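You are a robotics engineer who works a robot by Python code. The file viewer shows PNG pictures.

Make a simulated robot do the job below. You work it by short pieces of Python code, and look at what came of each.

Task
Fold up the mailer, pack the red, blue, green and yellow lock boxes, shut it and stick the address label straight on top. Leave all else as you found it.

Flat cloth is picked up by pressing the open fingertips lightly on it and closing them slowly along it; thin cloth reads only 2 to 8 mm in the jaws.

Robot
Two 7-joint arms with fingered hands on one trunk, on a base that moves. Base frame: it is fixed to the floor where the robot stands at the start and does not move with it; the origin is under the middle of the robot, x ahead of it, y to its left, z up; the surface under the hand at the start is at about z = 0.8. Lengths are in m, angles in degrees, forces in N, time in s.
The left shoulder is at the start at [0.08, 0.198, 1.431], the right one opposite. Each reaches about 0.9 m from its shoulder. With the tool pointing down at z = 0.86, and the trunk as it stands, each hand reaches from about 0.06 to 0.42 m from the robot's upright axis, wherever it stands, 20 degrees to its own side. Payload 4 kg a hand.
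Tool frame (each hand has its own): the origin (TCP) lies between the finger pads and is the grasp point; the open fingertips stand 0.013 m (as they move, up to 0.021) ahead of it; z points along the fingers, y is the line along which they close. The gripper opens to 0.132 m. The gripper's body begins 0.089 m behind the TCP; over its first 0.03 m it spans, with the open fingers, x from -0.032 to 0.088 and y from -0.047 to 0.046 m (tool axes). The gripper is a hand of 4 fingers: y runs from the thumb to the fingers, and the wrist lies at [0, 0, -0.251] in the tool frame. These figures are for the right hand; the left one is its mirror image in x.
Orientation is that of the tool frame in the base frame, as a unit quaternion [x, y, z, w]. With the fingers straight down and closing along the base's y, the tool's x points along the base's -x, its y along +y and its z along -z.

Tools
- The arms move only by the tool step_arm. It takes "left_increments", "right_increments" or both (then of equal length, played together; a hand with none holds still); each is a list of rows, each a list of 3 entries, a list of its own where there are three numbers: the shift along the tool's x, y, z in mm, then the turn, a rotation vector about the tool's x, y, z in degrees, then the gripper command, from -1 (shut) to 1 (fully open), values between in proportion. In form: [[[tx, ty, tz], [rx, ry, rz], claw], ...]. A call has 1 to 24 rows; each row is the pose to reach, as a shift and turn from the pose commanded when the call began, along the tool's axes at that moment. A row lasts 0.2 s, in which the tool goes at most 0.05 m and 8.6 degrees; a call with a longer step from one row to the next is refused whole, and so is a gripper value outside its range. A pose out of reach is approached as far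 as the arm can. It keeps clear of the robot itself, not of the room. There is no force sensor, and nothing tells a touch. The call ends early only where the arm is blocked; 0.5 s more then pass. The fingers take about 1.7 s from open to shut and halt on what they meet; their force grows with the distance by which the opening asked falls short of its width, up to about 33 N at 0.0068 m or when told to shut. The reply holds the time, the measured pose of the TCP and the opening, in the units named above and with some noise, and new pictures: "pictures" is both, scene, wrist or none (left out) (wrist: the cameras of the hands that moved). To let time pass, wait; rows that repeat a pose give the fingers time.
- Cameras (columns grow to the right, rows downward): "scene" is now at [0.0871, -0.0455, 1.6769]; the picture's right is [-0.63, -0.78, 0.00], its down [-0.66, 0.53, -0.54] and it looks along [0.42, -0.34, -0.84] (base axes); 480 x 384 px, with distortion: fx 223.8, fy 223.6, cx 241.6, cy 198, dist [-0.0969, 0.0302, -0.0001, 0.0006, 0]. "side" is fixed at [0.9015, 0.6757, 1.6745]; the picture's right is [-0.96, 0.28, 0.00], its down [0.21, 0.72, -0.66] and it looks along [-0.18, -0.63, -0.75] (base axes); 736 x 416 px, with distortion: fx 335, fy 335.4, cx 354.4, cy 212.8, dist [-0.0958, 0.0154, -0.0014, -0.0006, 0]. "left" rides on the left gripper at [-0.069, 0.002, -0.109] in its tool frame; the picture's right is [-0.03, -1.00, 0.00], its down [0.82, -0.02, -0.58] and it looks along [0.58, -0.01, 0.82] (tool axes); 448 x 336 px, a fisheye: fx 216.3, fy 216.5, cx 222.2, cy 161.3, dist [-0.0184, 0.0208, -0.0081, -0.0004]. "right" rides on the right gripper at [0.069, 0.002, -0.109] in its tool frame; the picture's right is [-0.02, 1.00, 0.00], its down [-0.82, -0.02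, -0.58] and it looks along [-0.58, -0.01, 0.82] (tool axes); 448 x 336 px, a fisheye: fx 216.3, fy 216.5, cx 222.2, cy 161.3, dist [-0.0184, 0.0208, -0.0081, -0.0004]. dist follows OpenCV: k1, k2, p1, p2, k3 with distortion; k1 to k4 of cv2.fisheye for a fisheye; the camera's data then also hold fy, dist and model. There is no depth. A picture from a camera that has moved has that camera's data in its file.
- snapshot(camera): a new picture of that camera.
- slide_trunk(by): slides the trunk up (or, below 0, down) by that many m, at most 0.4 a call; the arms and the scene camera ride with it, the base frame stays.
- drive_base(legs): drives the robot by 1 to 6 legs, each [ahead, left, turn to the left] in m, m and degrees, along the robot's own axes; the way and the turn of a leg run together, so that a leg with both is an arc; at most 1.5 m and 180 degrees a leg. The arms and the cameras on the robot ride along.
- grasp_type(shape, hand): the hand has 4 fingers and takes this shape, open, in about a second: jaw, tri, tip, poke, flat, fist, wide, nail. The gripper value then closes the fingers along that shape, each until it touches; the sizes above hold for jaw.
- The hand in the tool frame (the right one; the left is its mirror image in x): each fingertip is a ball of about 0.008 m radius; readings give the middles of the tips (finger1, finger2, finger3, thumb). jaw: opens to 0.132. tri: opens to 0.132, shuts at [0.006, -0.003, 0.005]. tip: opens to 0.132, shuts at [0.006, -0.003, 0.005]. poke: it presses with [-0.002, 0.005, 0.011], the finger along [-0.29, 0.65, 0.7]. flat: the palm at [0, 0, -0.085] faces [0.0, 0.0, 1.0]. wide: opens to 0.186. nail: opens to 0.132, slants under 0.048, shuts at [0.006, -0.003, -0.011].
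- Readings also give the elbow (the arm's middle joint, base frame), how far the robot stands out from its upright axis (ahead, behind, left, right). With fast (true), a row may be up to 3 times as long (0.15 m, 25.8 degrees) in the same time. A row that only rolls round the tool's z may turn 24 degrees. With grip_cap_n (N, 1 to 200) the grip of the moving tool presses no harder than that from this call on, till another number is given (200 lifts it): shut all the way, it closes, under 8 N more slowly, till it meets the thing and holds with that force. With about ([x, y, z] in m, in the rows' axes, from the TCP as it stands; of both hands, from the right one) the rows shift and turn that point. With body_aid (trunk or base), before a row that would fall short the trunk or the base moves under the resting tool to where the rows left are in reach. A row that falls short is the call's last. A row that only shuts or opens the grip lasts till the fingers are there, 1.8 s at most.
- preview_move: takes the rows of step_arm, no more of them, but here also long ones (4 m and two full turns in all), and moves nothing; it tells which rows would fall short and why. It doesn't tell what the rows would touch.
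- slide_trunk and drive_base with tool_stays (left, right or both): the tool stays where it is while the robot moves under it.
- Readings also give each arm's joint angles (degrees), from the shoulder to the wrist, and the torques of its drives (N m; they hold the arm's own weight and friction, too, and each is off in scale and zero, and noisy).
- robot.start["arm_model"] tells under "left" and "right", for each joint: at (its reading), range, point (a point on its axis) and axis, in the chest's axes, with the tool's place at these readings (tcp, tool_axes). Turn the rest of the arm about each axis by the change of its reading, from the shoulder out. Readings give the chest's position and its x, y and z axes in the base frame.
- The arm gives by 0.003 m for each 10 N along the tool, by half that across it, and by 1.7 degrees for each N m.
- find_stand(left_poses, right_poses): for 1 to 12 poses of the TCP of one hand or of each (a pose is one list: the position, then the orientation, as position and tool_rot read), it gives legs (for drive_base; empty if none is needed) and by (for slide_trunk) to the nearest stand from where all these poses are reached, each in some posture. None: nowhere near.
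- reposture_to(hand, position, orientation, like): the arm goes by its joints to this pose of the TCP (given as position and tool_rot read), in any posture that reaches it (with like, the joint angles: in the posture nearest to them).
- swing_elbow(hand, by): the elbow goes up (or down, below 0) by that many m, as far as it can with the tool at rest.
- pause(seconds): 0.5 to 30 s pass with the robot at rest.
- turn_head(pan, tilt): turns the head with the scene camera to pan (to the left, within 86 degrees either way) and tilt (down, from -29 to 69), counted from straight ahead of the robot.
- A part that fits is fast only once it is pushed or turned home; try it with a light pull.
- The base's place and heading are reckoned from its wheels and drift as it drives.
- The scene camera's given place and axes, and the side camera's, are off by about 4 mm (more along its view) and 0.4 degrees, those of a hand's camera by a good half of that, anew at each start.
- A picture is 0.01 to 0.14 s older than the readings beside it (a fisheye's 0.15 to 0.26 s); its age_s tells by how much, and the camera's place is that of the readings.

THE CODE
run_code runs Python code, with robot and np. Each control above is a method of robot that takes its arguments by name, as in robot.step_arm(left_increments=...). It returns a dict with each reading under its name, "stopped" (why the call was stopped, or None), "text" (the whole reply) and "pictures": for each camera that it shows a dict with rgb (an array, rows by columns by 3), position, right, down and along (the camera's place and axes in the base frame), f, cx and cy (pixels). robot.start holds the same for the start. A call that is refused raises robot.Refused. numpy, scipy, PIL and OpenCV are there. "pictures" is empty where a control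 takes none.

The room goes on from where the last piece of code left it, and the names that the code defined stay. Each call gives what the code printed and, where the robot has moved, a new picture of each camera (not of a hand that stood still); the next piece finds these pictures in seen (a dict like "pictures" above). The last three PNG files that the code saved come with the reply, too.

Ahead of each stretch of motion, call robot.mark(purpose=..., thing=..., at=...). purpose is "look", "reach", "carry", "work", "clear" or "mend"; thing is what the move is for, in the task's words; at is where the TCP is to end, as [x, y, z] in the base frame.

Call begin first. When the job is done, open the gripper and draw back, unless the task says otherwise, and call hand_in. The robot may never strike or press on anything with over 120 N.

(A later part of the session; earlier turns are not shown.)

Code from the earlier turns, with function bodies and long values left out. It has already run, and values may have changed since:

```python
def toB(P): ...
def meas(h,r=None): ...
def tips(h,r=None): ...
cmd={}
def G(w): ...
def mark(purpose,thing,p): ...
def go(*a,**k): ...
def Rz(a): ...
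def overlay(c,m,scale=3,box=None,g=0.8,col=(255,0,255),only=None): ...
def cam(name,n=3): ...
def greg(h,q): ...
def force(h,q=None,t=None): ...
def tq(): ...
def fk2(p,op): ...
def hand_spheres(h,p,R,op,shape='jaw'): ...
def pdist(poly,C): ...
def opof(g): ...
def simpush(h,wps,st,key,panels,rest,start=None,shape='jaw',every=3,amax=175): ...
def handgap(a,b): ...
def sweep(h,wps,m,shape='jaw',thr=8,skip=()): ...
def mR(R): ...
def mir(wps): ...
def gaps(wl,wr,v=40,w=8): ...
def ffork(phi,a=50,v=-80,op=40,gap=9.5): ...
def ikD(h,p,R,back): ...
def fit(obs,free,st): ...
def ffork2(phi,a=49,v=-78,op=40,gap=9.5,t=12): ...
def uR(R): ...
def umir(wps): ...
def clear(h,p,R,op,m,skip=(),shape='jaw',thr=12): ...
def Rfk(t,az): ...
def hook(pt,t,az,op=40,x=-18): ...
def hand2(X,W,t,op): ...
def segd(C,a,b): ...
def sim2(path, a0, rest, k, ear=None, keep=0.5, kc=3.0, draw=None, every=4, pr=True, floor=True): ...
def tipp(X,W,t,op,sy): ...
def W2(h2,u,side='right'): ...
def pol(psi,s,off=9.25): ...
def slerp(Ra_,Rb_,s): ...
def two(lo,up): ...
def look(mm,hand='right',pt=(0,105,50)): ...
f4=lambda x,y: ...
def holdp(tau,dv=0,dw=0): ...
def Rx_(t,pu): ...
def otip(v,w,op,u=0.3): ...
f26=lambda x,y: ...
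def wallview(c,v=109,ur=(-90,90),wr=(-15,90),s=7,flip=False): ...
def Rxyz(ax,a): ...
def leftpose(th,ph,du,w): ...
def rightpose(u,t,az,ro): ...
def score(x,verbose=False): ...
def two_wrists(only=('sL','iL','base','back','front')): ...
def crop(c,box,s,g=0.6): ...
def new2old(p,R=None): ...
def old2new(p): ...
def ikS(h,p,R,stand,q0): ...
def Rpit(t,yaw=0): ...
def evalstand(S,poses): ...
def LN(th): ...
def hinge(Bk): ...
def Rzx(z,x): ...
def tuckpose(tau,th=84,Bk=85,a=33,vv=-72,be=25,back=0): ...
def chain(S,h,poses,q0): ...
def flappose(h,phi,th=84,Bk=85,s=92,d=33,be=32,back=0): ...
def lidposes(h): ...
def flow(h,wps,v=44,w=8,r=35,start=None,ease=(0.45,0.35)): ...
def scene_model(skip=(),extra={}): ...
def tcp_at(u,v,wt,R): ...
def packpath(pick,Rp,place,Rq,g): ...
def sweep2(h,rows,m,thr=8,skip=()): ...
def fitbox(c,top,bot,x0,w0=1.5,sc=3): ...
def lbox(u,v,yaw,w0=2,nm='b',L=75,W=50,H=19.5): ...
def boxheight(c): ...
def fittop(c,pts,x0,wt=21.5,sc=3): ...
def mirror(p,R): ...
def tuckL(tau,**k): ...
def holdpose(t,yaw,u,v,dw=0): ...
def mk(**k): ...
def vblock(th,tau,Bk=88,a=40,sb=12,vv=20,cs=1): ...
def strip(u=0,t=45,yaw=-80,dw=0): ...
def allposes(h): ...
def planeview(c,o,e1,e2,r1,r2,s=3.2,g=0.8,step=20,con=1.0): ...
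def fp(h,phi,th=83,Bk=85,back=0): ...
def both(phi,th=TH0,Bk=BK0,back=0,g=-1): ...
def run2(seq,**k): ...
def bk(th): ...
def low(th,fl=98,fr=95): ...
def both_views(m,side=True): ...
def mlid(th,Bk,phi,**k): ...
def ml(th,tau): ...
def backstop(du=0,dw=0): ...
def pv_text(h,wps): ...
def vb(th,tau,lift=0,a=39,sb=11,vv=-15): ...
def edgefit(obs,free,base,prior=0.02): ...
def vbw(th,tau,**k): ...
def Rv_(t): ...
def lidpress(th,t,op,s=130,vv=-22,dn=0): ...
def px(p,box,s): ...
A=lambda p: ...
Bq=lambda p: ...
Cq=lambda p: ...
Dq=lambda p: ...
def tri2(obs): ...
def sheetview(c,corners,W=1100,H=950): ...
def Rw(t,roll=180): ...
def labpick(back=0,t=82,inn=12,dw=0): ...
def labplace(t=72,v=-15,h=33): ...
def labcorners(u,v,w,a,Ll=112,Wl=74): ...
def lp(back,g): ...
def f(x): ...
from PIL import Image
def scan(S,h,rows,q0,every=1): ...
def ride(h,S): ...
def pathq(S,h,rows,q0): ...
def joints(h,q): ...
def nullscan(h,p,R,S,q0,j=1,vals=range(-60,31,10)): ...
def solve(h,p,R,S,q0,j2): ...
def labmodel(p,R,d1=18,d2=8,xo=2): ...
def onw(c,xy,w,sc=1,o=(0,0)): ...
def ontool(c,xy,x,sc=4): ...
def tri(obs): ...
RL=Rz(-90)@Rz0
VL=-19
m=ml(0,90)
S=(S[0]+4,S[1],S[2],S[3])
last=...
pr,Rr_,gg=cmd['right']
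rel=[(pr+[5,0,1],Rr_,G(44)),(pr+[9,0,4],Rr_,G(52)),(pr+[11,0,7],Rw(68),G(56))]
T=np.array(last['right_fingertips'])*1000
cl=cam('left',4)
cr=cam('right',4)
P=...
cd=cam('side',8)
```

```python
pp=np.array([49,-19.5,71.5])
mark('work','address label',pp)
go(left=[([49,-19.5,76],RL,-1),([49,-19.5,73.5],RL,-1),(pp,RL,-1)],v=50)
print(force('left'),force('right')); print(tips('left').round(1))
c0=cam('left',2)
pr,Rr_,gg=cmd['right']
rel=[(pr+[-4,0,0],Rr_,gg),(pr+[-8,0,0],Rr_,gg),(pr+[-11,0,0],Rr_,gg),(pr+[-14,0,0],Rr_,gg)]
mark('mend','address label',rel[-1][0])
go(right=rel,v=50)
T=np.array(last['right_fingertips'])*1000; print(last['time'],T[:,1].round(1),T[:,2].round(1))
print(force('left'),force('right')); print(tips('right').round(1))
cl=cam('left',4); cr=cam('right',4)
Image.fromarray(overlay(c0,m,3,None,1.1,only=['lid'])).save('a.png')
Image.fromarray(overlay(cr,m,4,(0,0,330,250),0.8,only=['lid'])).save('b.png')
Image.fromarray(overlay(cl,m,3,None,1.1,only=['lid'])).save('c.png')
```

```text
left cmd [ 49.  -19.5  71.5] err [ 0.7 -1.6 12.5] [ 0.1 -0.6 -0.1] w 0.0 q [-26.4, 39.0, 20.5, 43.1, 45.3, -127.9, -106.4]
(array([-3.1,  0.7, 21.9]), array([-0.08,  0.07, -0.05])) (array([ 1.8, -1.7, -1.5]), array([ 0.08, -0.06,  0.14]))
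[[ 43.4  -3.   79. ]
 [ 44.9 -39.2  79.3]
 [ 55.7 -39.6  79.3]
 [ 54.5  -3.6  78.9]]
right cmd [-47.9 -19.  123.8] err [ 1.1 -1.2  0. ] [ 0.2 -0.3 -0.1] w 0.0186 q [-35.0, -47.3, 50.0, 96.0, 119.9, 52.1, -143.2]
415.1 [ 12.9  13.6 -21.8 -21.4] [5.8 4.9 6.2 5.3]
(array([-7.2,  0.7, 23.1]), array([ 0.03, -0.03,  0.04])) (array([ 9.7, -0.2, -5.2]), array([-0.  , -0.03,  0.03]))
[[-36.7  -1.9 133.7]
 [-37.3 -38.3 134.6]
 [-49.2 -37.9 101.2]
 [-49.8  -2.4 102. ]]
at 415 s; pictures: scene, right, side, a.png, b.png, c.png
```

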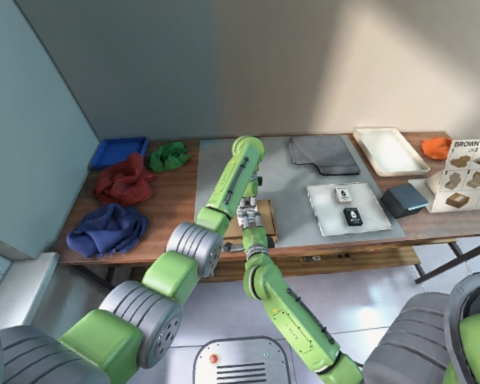

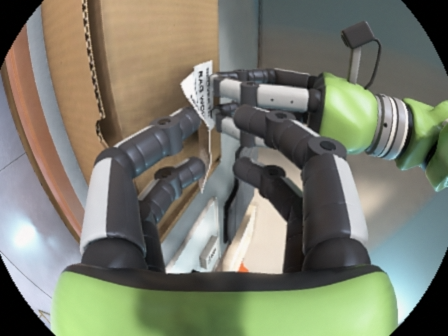

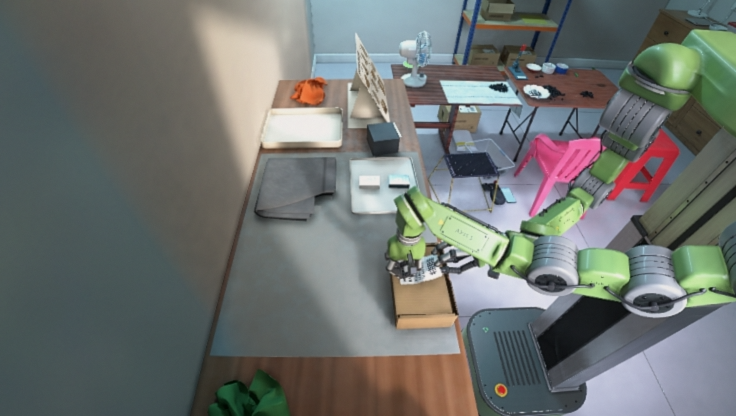

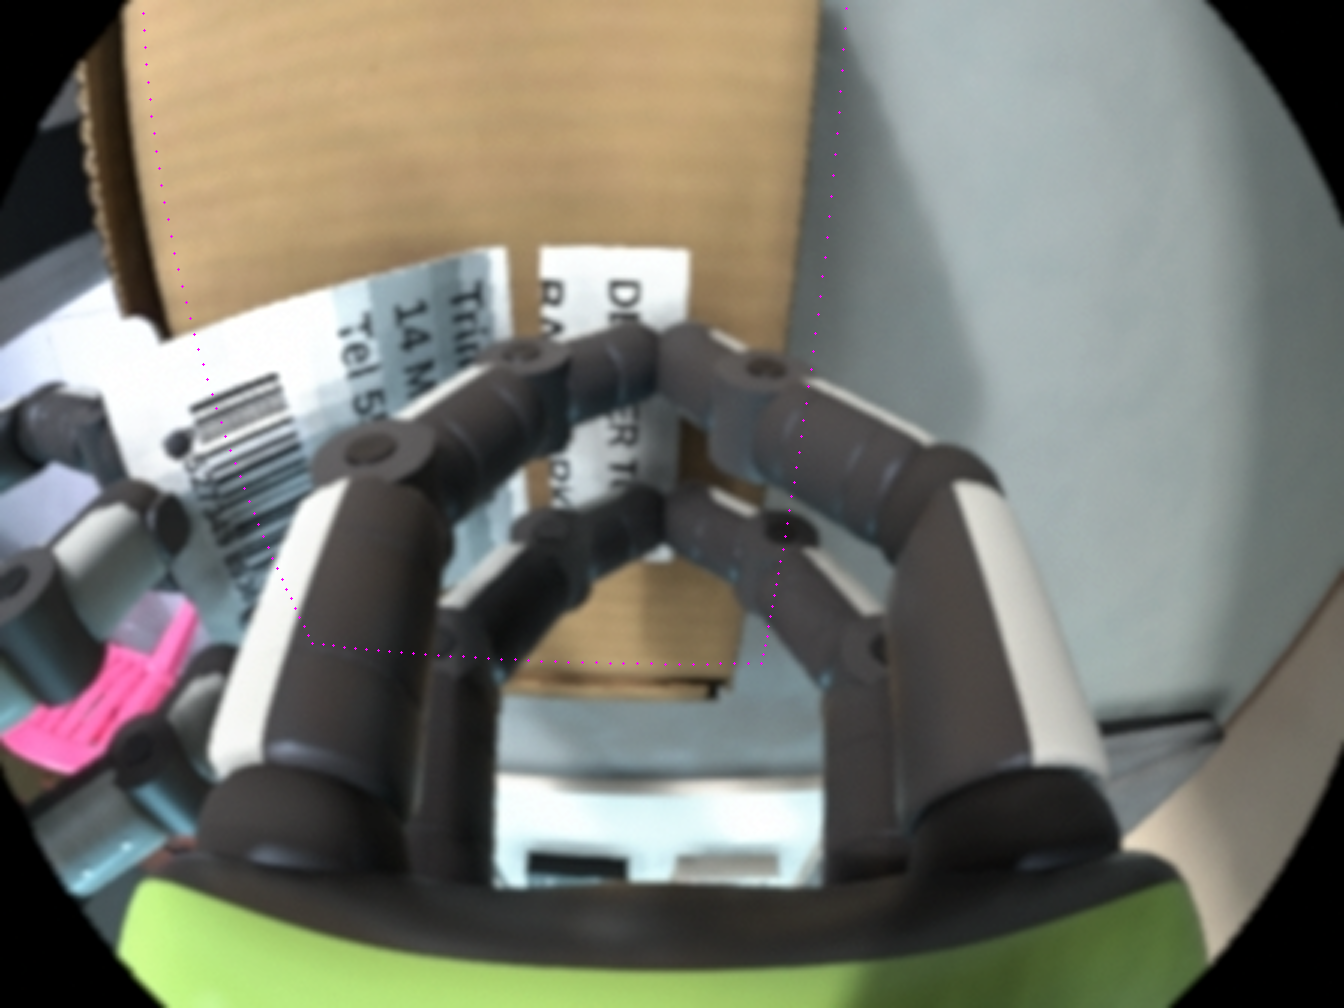

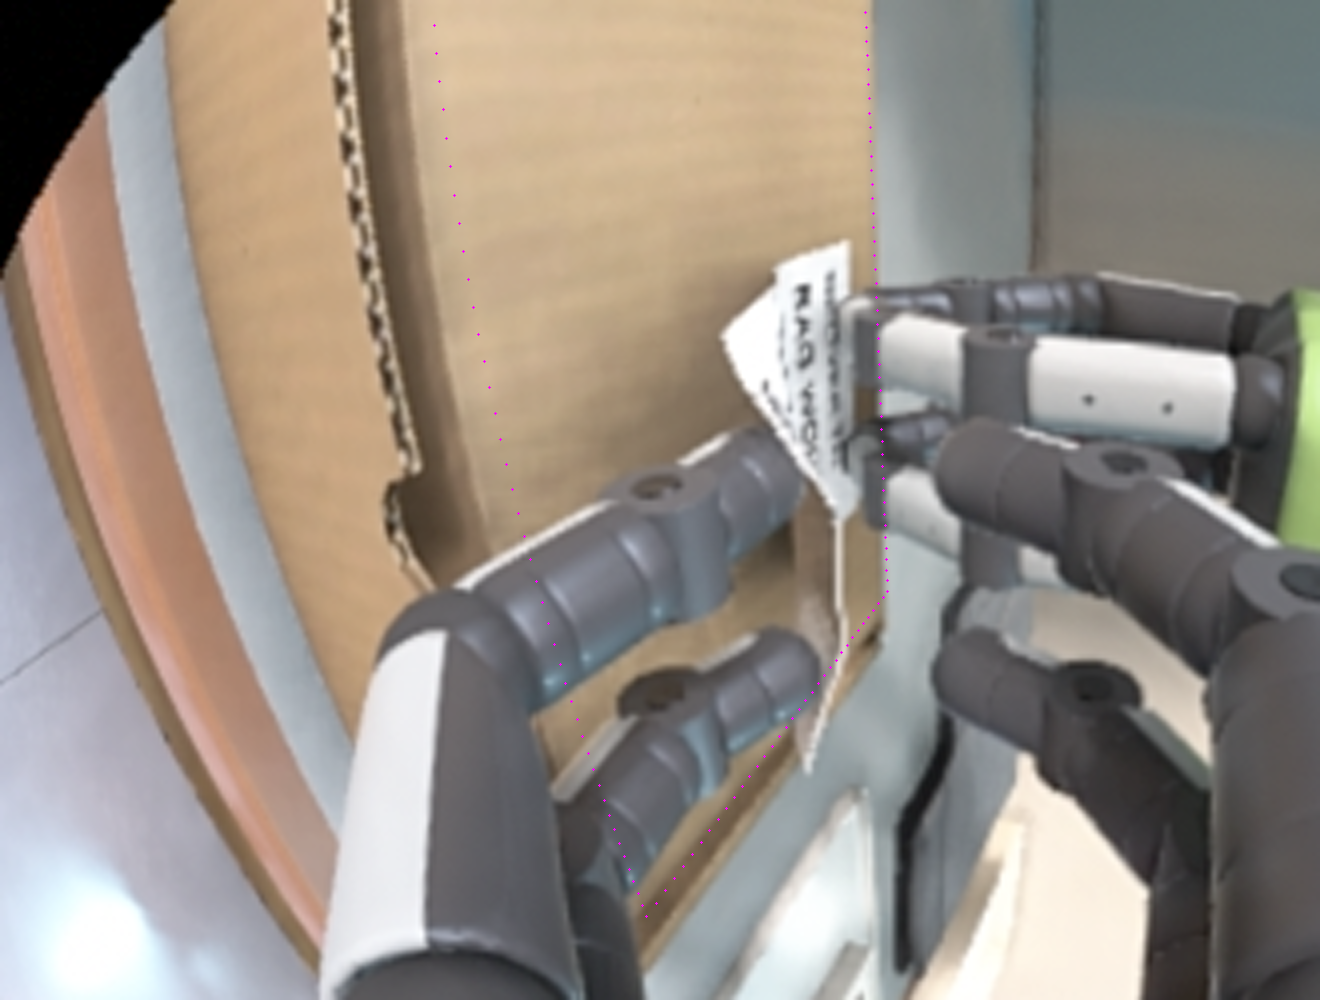

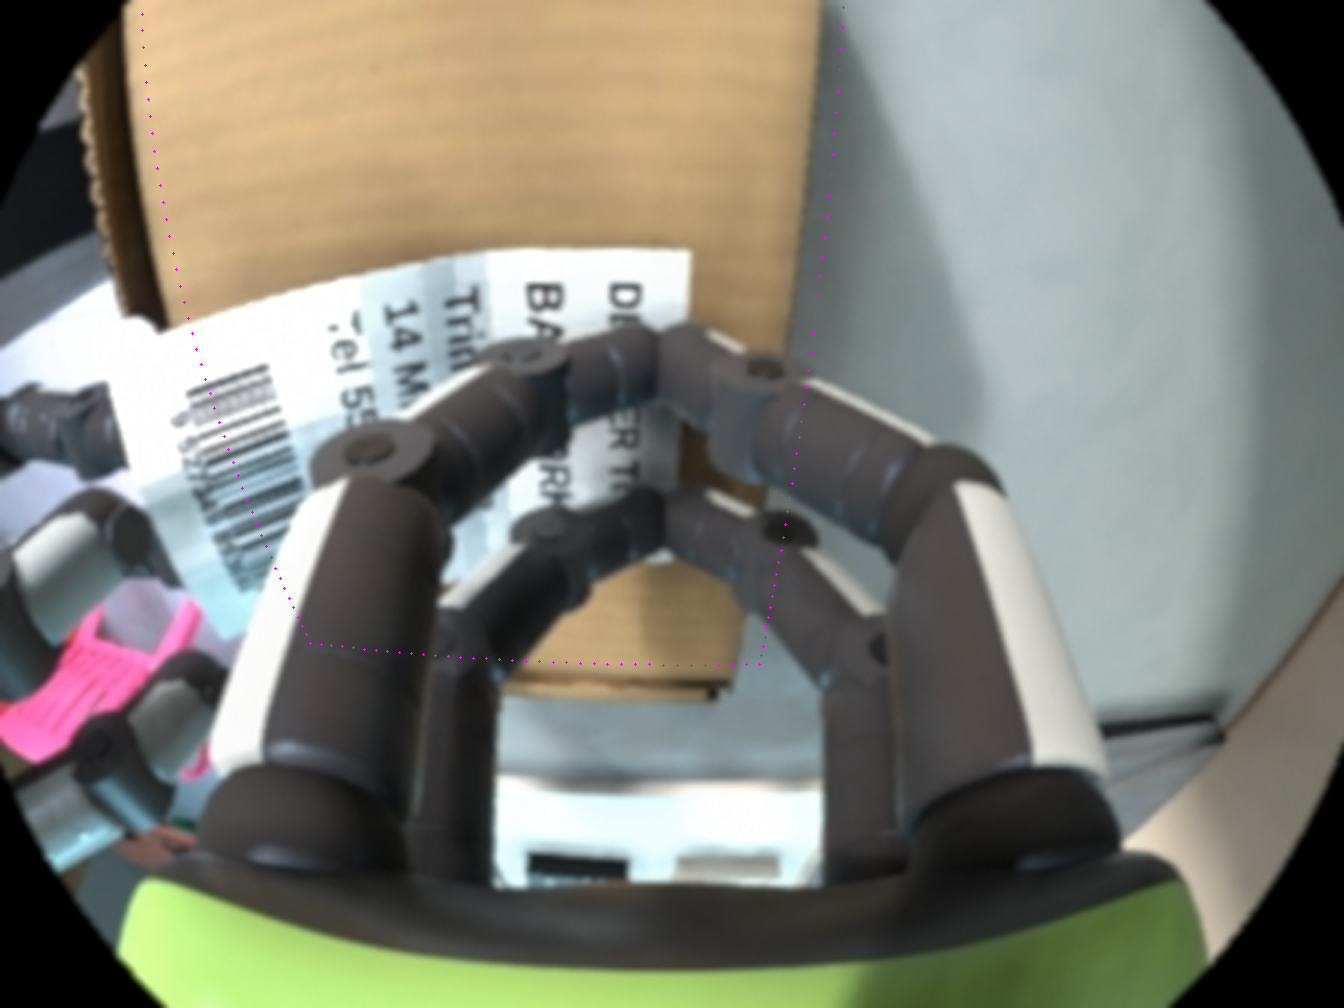

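```python
def ft(h='right'):
    T=np.array(last[h+'_fingertips'])*1000; print(' t',last['time'],'w',last[h+'_grip_width'],'y',T[:,1].round(1),'z',T[:,2].round(1),'F',force('right')[0].round(1),force('left')[0].round(1)); return T
rows1=[([u,VL,w],Rw(90-ph),G(o)) for u,w,ph,o in ((-42,124,21,60),(-38,127,19,72),(-36,133,16,85),(-35.5,140,13,98),(-35.5,146,10,110))]
rows1=[(np.array(a,float),b,c) for a,b,c in rows1]
rows2=[(np.array([u,VL,w],float),Rw(90-ph),G(o)) for u,w,ph,o in ((-37,151.5,10,122),(-40,157,10,132))]
pl=toB(meas('left')[0])
print([handgap((pl,RL,0),(a[0],a[1],opof(a[2])))[0] for a in rows1+rows2]); print(pv_text('right',rows1+rows2))
mark('mend','address label',rows2[-1][0])
go(right=rows1,v=50); T=ft()
c1=cam('right',1)
if T[2:,1].mean()<-50:
    go(right=rows2,v=50); T=ft()
print(tips('right').round(1))
cl=cam('left',4); cr=cam('right',4)
Image.fromarray(overlay(c1,m,3,None,0.8,only=['lid'])).save('a.png')
Image.fromarray(overlay(cr,m,3,None,0.8,only=['lid'])).save('b.png')
Image.fromarray(overlay(cl,m,3,None,1.1,only=['lid'])).save('c.png')
```

```text
[20, 17, 13, 13, 14, 16, 22]
every row is in reach
right cmd [-35.5 -19.  146. ] err [-2.1 -0.9  3.8] [-0.  -0.2 -0.1] w 0.0766 q [-35.6, -43.0, 41.6, 97.5, 104.0, 43.4, -125.4]
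 t 416.6 w 0.0766 y [ 45.1  45.  -43.9 -52.1] z [3.7 6.2 4.6 4.3] F [ 0.7 -1.5  2.2] [-2.9  1.  21.6]
[[-26.2  -1.9 193.6]
 [-23.8 -38.  193.1]
 [-40.5 -38.2 105.8]
 [-42.2  -1.5  97.7]]
at 417 s; pictures: scene, right, side, a.png, b.png, c.png
```

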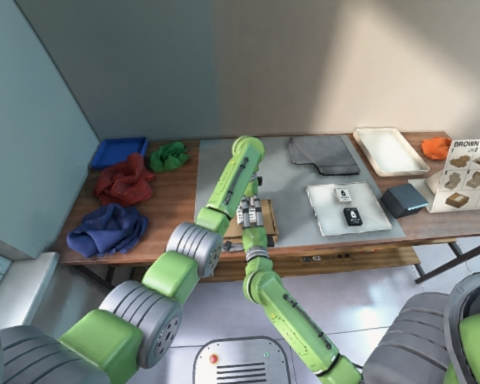

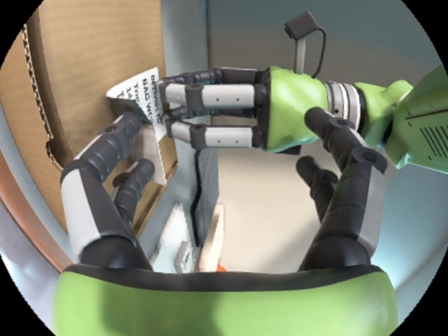

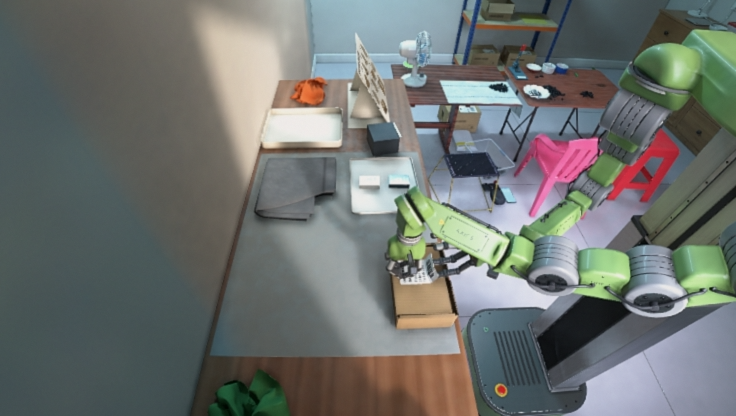

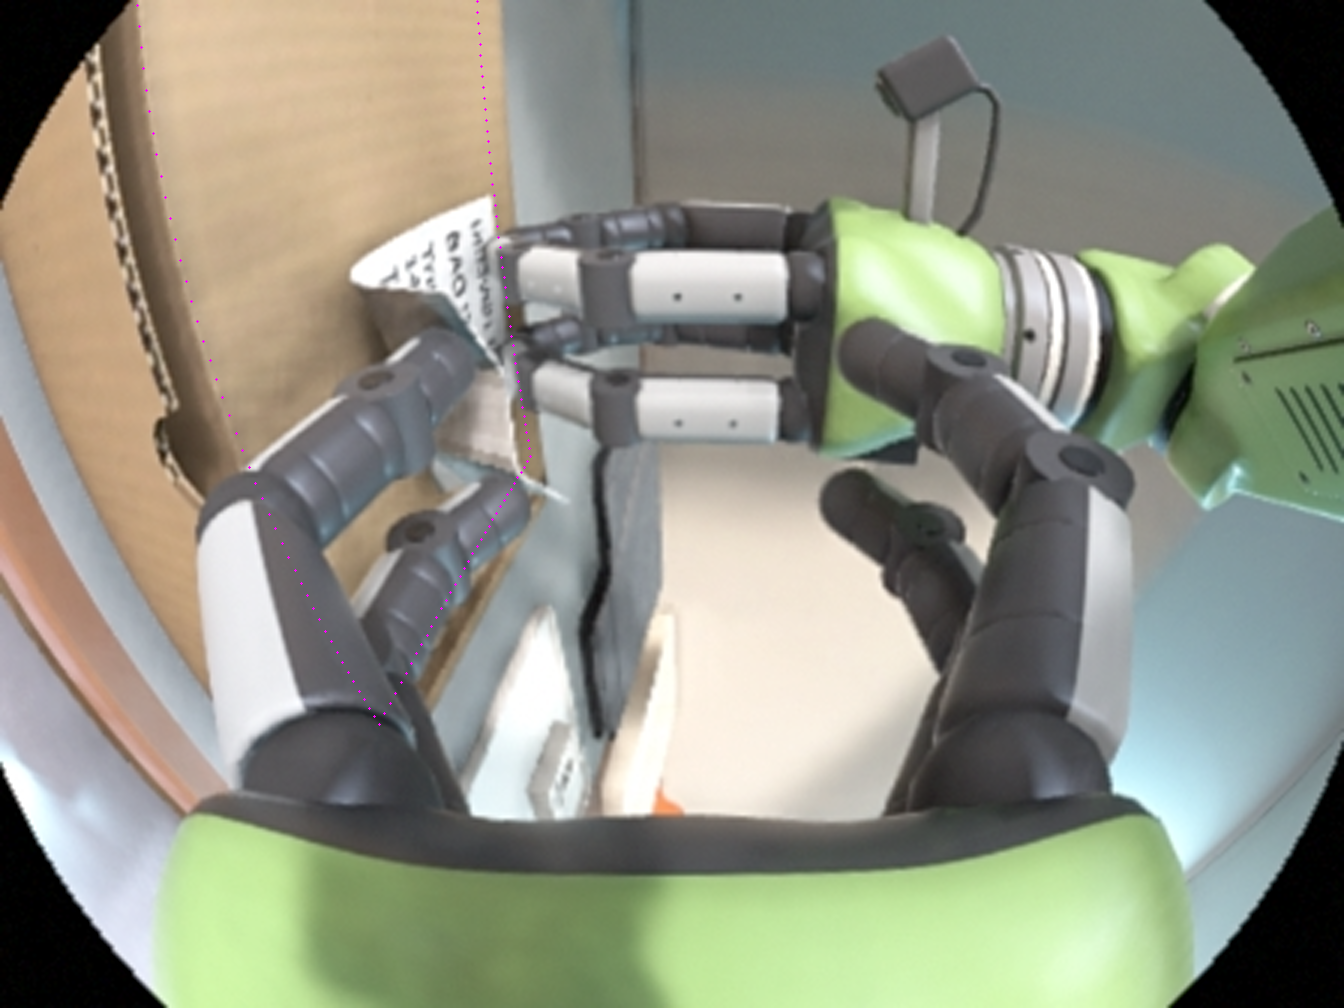

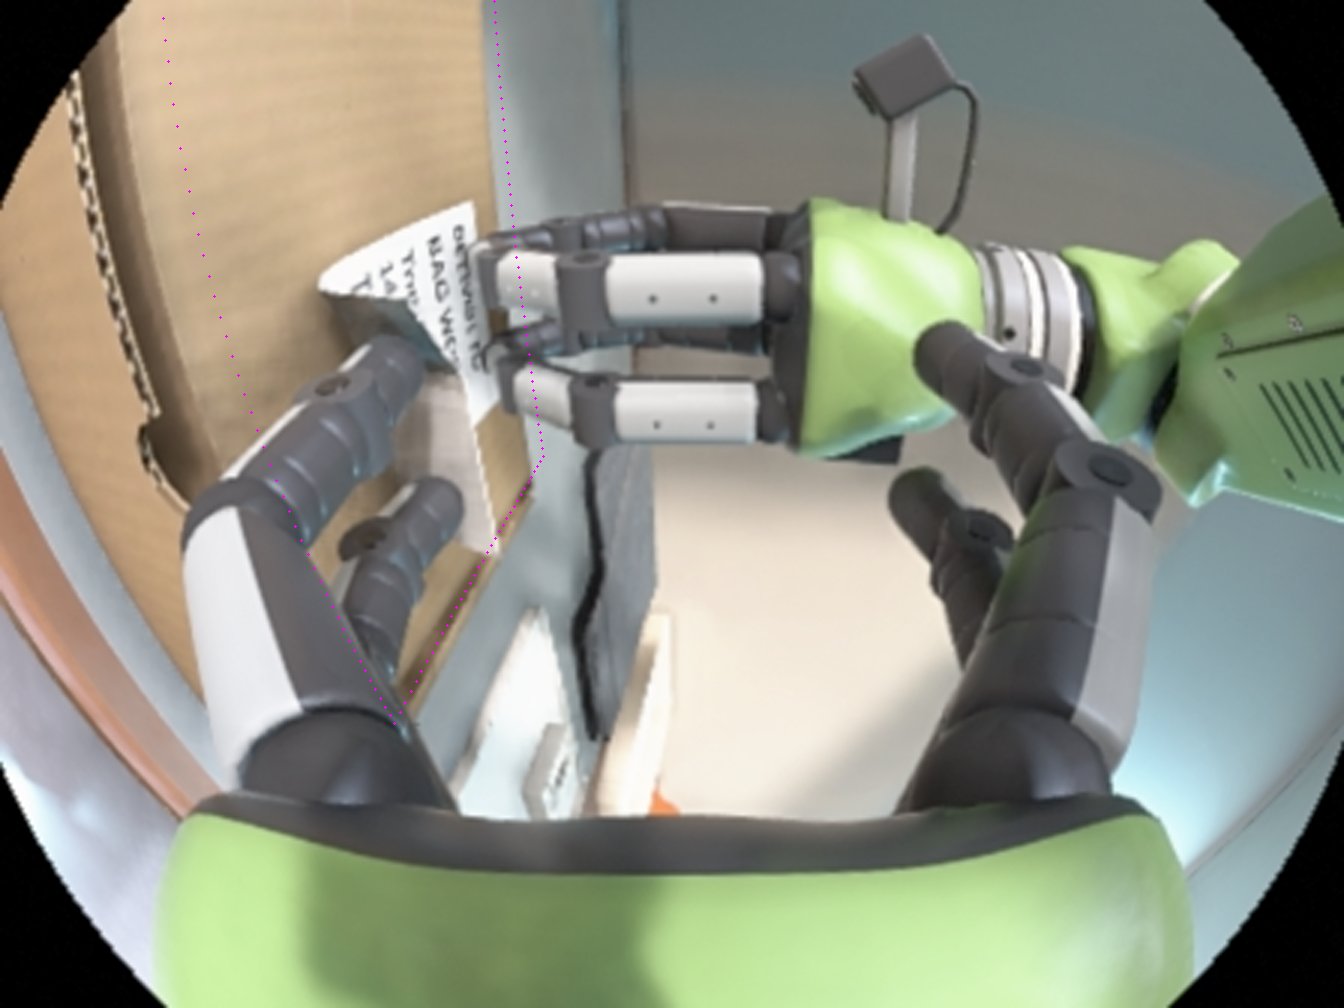

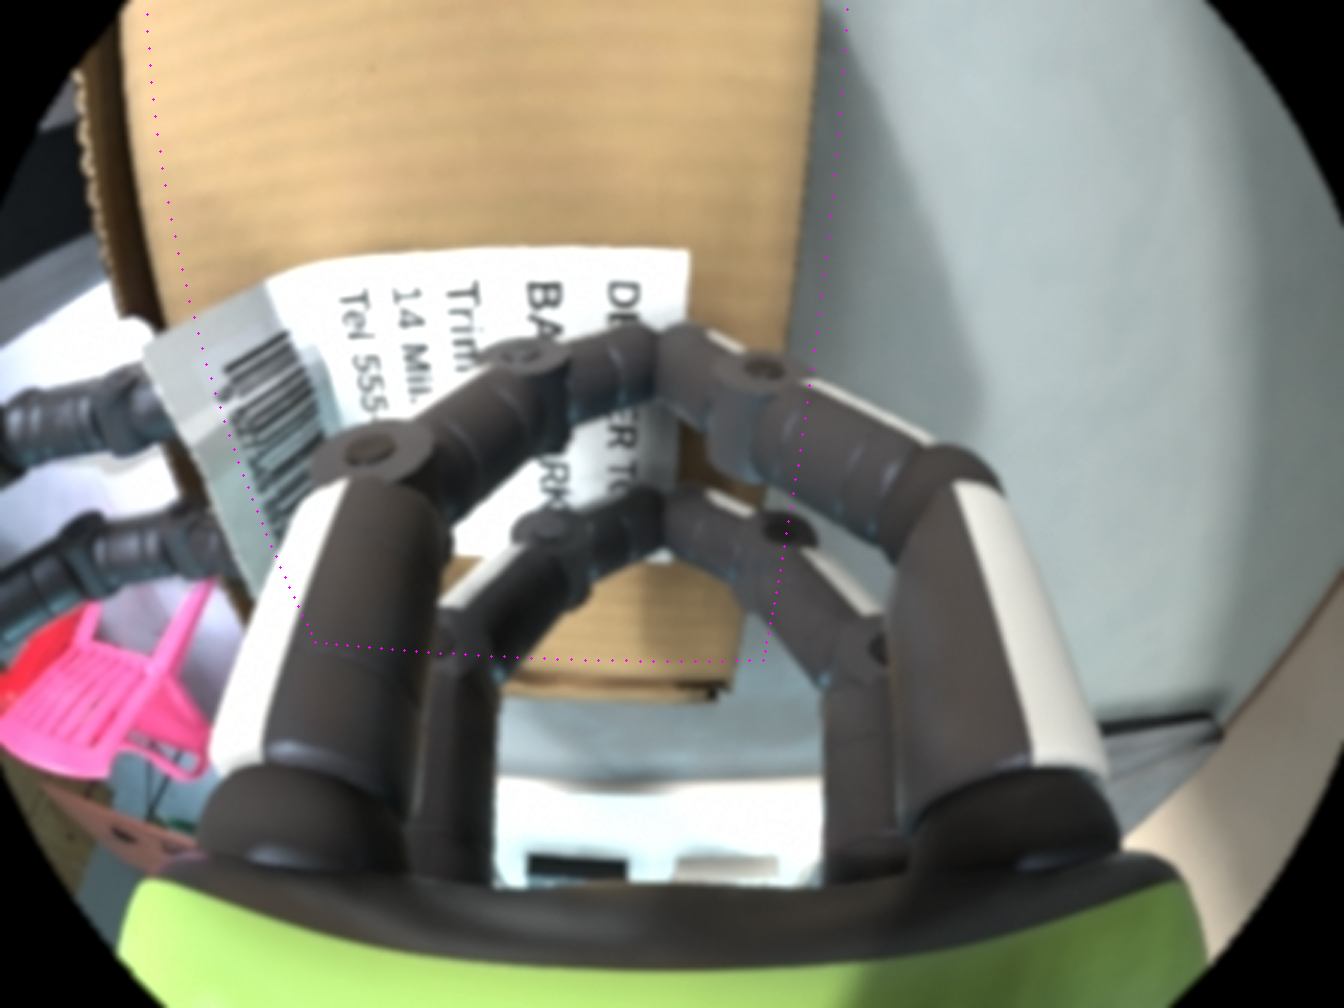

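```python
last=robot.pause(seconds=0.5); ft(); print(tips('right').round(1))
cl=cam('left',6); cr=cam('right',6); cd=cam('side',8)
Image.fromarray(crop(cr,(70,50,200,220),7,0.8)).save('a.png')
Image.fromarray(crop(cl,(0,60,240,230),5,1.1)).save('b.png')
Image.fromarray(crop(cd,(385,240,480,300),12,1.0)).save('c.png')
```

```text
t 417.5 w 0.113 y [ 63.1  62.6 -63.3 -63.6] z [5.9 5.8 5.8 5.9] F [ 1.2 -0.1 -1.1] [-3.3  0.4 21.3]
[[-20.5  -2.9 210.9]
 [-20.9 -38.9 210.3]
 [-42.  -38.   86.2]
 [-41.8  -2.6  86. ]]
at 418 s; pictures: scene, right, side, a.png, b.png, c.png
```

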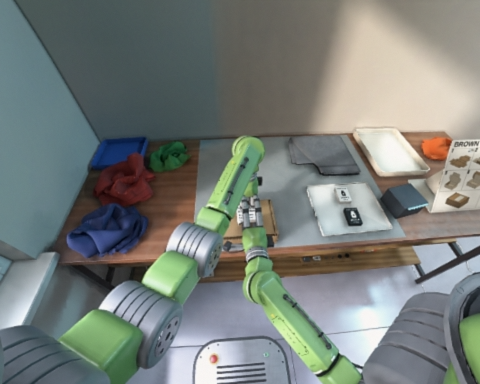

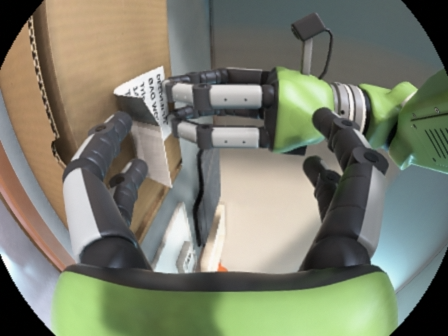

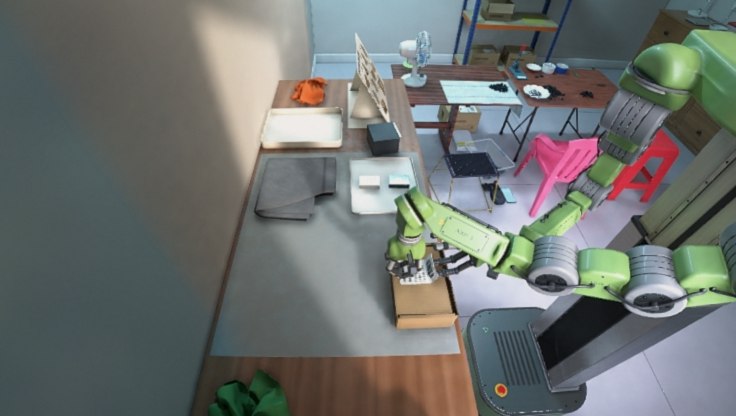

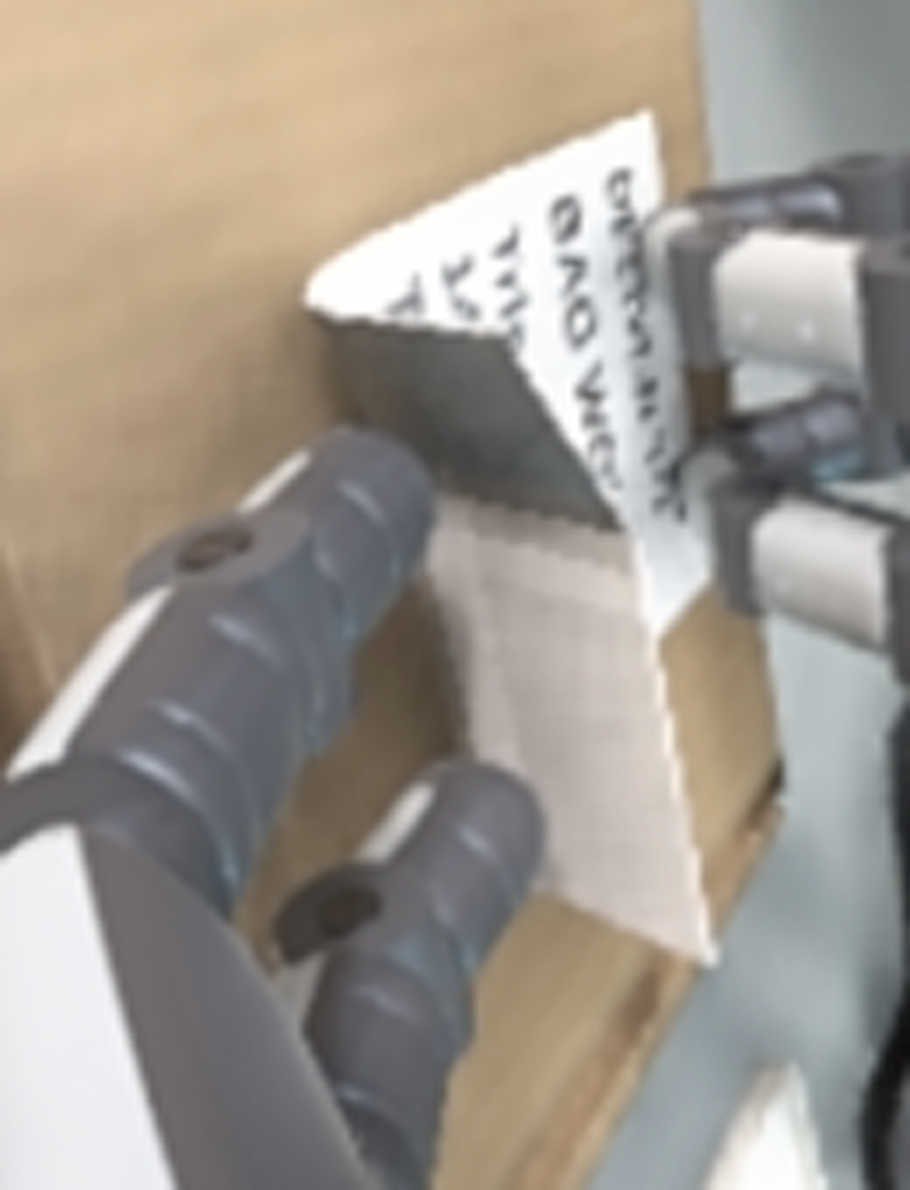

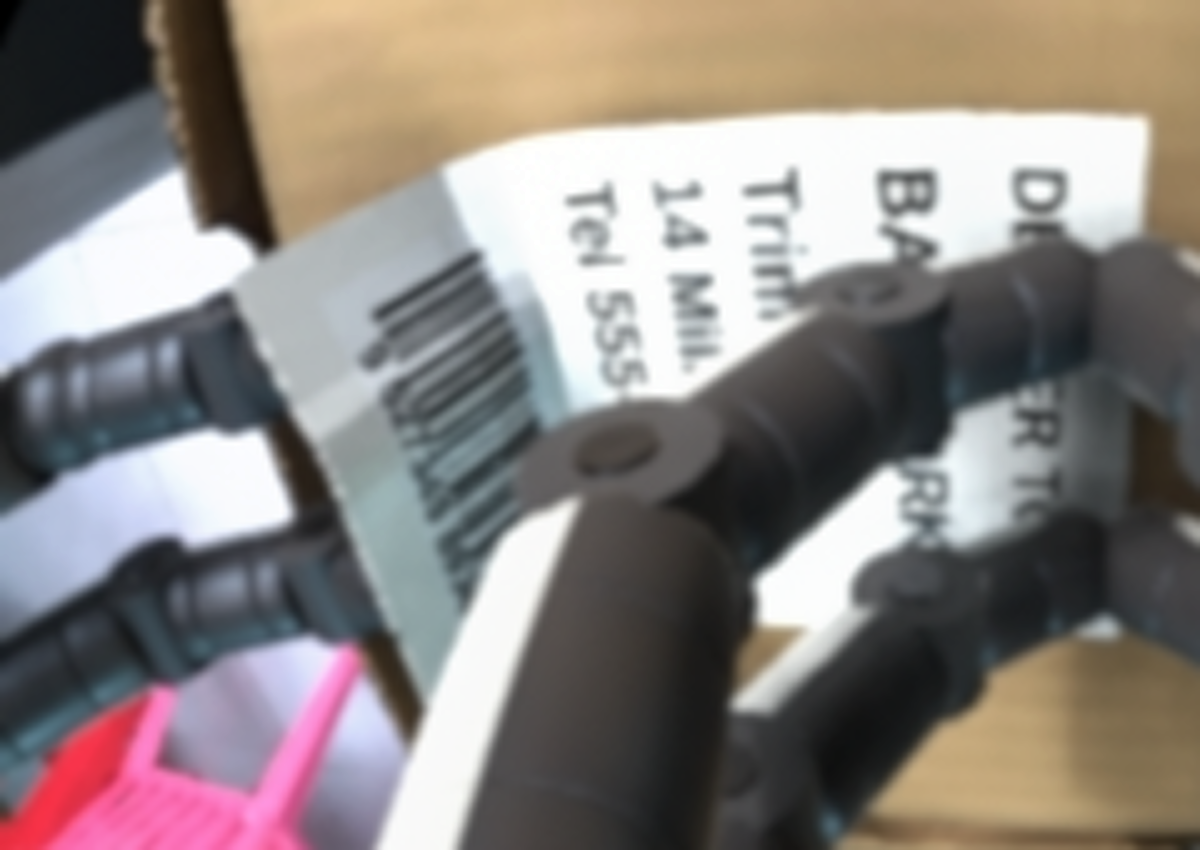

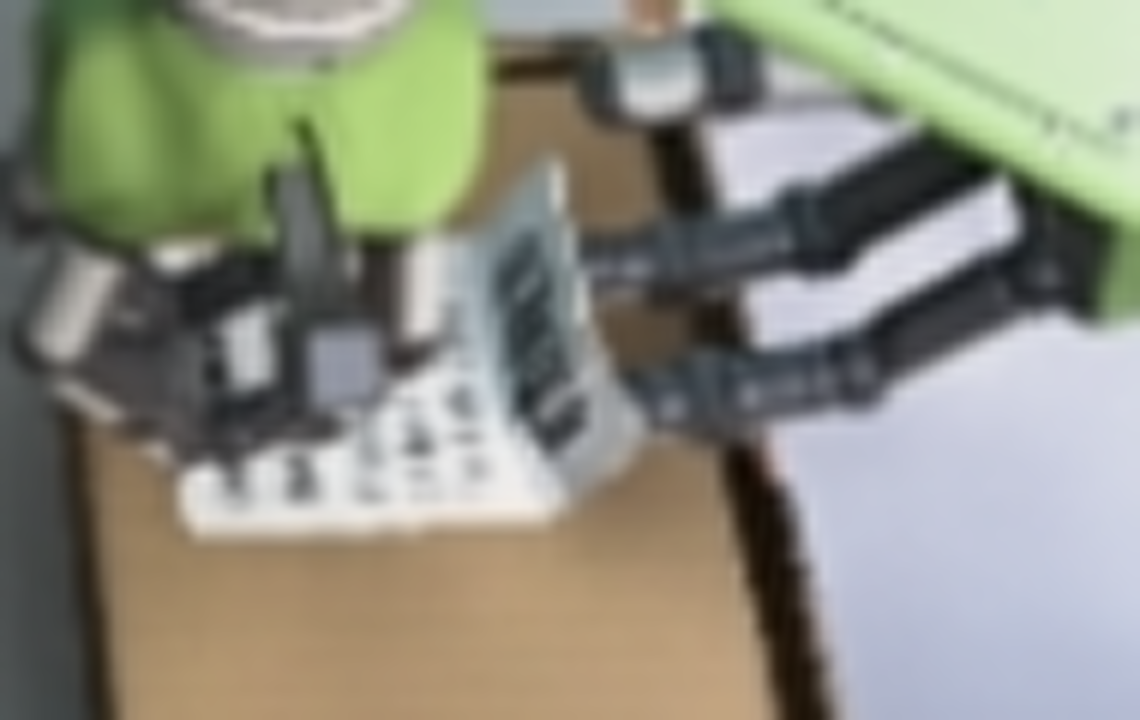

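```python
pr,Rr_,gg=cmd['right']
rel=[(pr+[-4,0,0.5],Rr_,G(116)),(pr+[-8,0,2],Rr_,G(122)),(pr+[-12,0,4],Rr_,G(127)),(pr+[-16,0,6],Rr_,G(132))]
mark('mend','address label',rel[-1][0])
go(right=rel,v=50); ft(); print(tips('right').round(1))
cl=cam('left',6); cr=cam('right',6); cd=cam('side',8)
Image.fromarray(crop(cr,(60,50,200,220),7,0.8)).save('a.png')
Image.fromarray(crop(cl,(0,60,240,230),5,1.1)).save('b.png')
Image.fromarray(crop(cd,(385,240,480,300),12,1.0)).save('c.png')
```

```text
right cmd [-51.5 -19.  152. ] err [-1.3 -0.7  1.9] [ 0.2 -0.3 -0.3] w 0.132 q [-38.0, -45.5, 41.6, 100.1, 101.7, 46.0, -124.4]
 t 419.3 w 0.132 y [ 73.6  74.7 -74.9 -74.7] z [5.4 5.3 4.8 5.1] F [-0.4 -0.8 -0.3] [-2.   0.2 20.5]
[[-35.1  -1.6 225.6]
 [-35.2 -38.  226.6]
 [-60.8 -37.6  79.2]
 [-60.3  -1.4  79.5]]
at 419 s; pictures: scene, right, side, a.png, b.png, c.png
```

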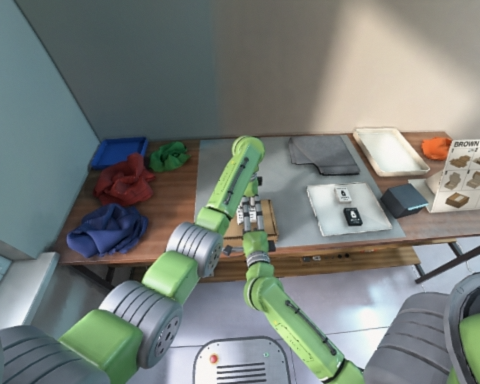

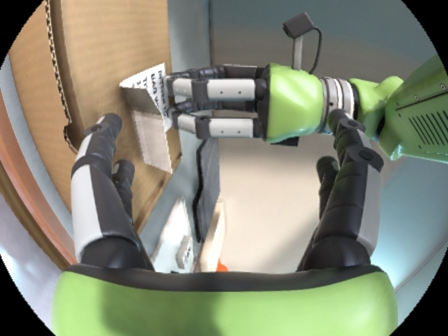

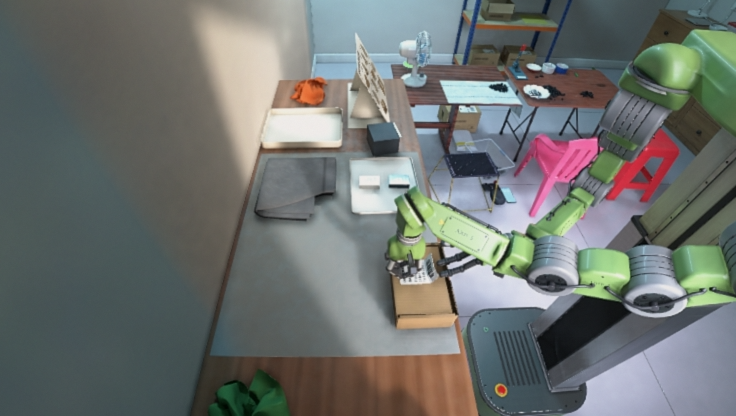

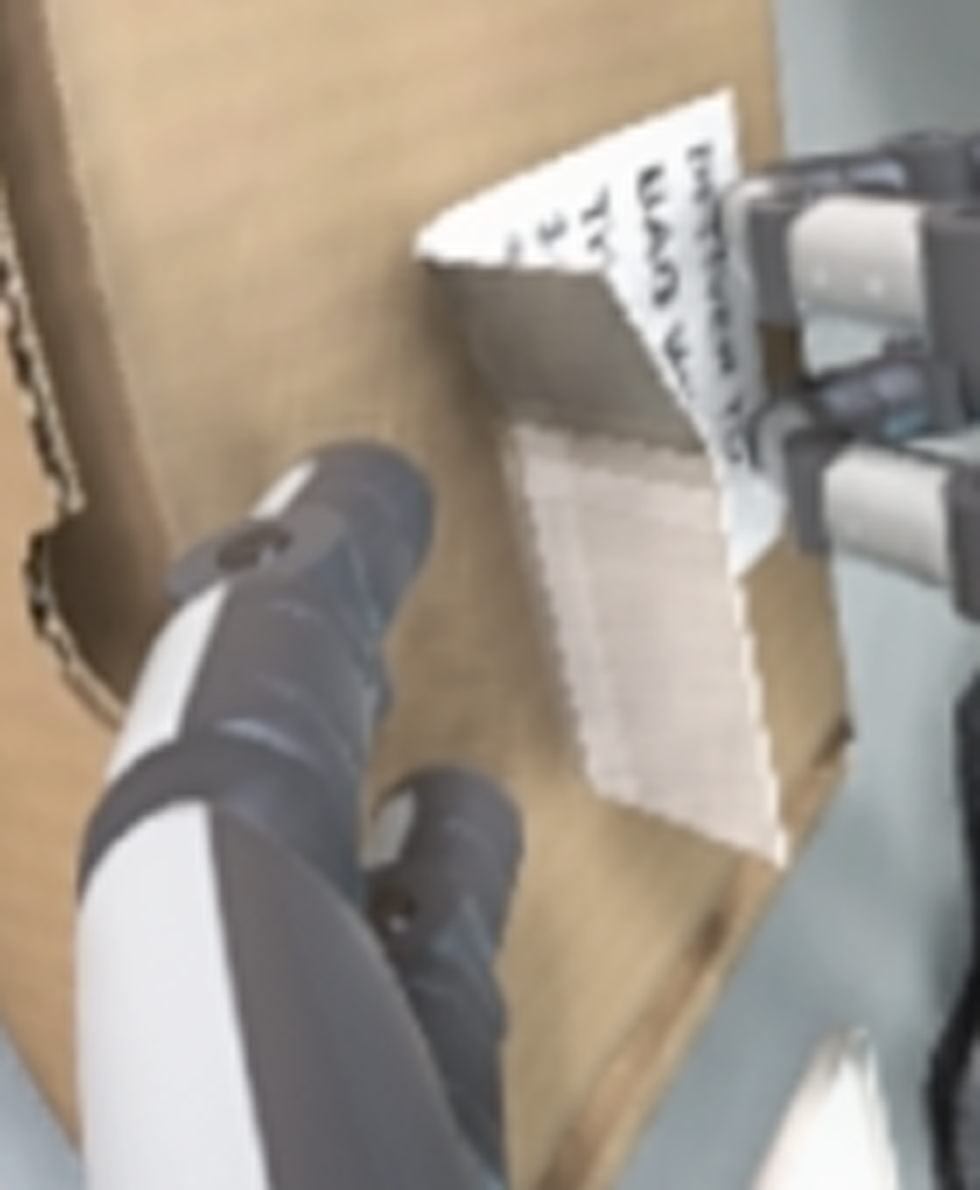

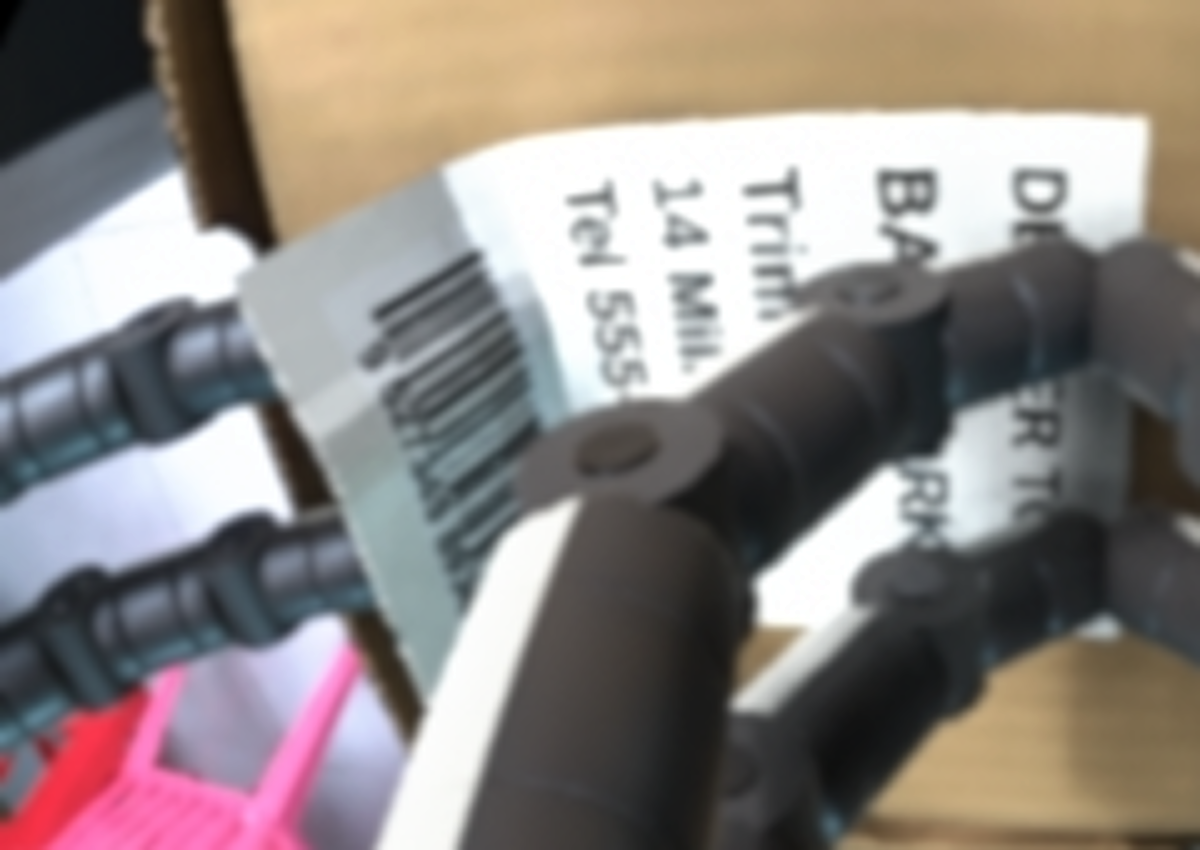

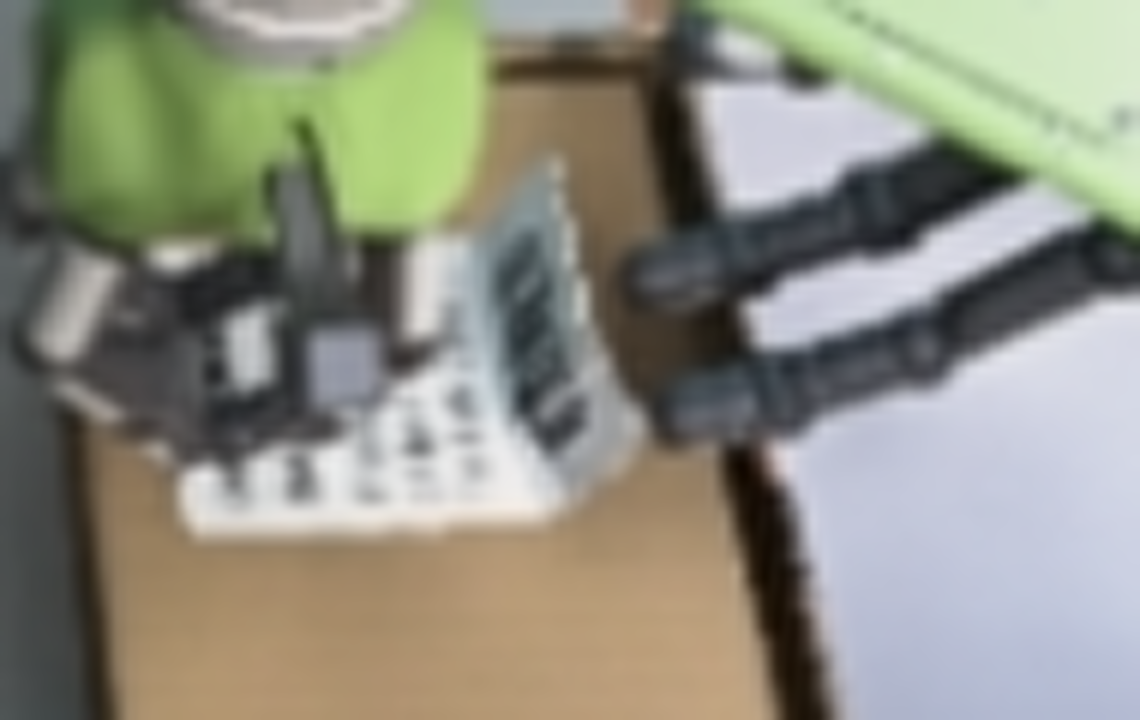

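```python
pr,Rr_,gg=cmd['right']
Rend=Rz(-20)@Rw(76); pend=np.array([-95,-150,185.])
rowsR=flow('right',[(pr+[-28,-8,18],Rr_,1,20),(pend,Rend,1)],v=30,w=7,ease=(0.5,0.4))
sweep2('right',[tuple(cmd['right'])]+rowsR,m,5); print(len(rowsR),pv_text('right',rowsR)); scan(S,'right',rowsR,last['right_joint angles'],2)
pl=cmd['left'][0]
rowsL=[(np.array([49,-19.5,74.]),RL,-1),(np.array([48,-19.5,75.5]),RL,-1)]+[(np.array([u,-19.5,75.5-(49-u)*0.04]),RL,-1) for u in (43,35,27,19,11,5)]
n=max(len(rowsR),len(rowsL))
print([handgap((a[0]+[0,0,9],RL,0),(b[0],b[1],132))[0] for a,b in zip(rowsL+[rowsL[-1]]*n,rowsR)])
print([handgap((np.array(q,float),RL,0),(pend,Rend,132)) for q in ([-48,-19,80],[-48,-36,80],[-48,-36,130])])
```

```text
right [-57. -21. 156.] {'lid': (3, 'f+1-1_0'), 'tuck': (3, 'f+1-1_0')}
7 every row is in reach
   ([-63.0, -22.0, 159.0], [-39, -49, 42, 103, 102, 48, -126], 3, np.float64(0.0))
   ([-84.0, -65.0, 175.0], [-39, -55, 44, 109, 100, 55, -127], 4, np.float64(0.0))
   ([-91.0, -120.0, 181.0], [-33, -57, 46, 112, 99, 60, -130], 3, np.float64(0.0))
   ([-95.0, -150.0, 185.0], [-30, -59, 47, 113, 100, 63, -132], 1, np.float64(0.0))
[43, 61, 60, 65, 78, 90, 94]
[(59, 'body', 'cam'), (53, 'stub', 'f+1+1_0'), (41, 'stub', 'f+1+1_0')]
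at 419 s; pictures: scene, side
```

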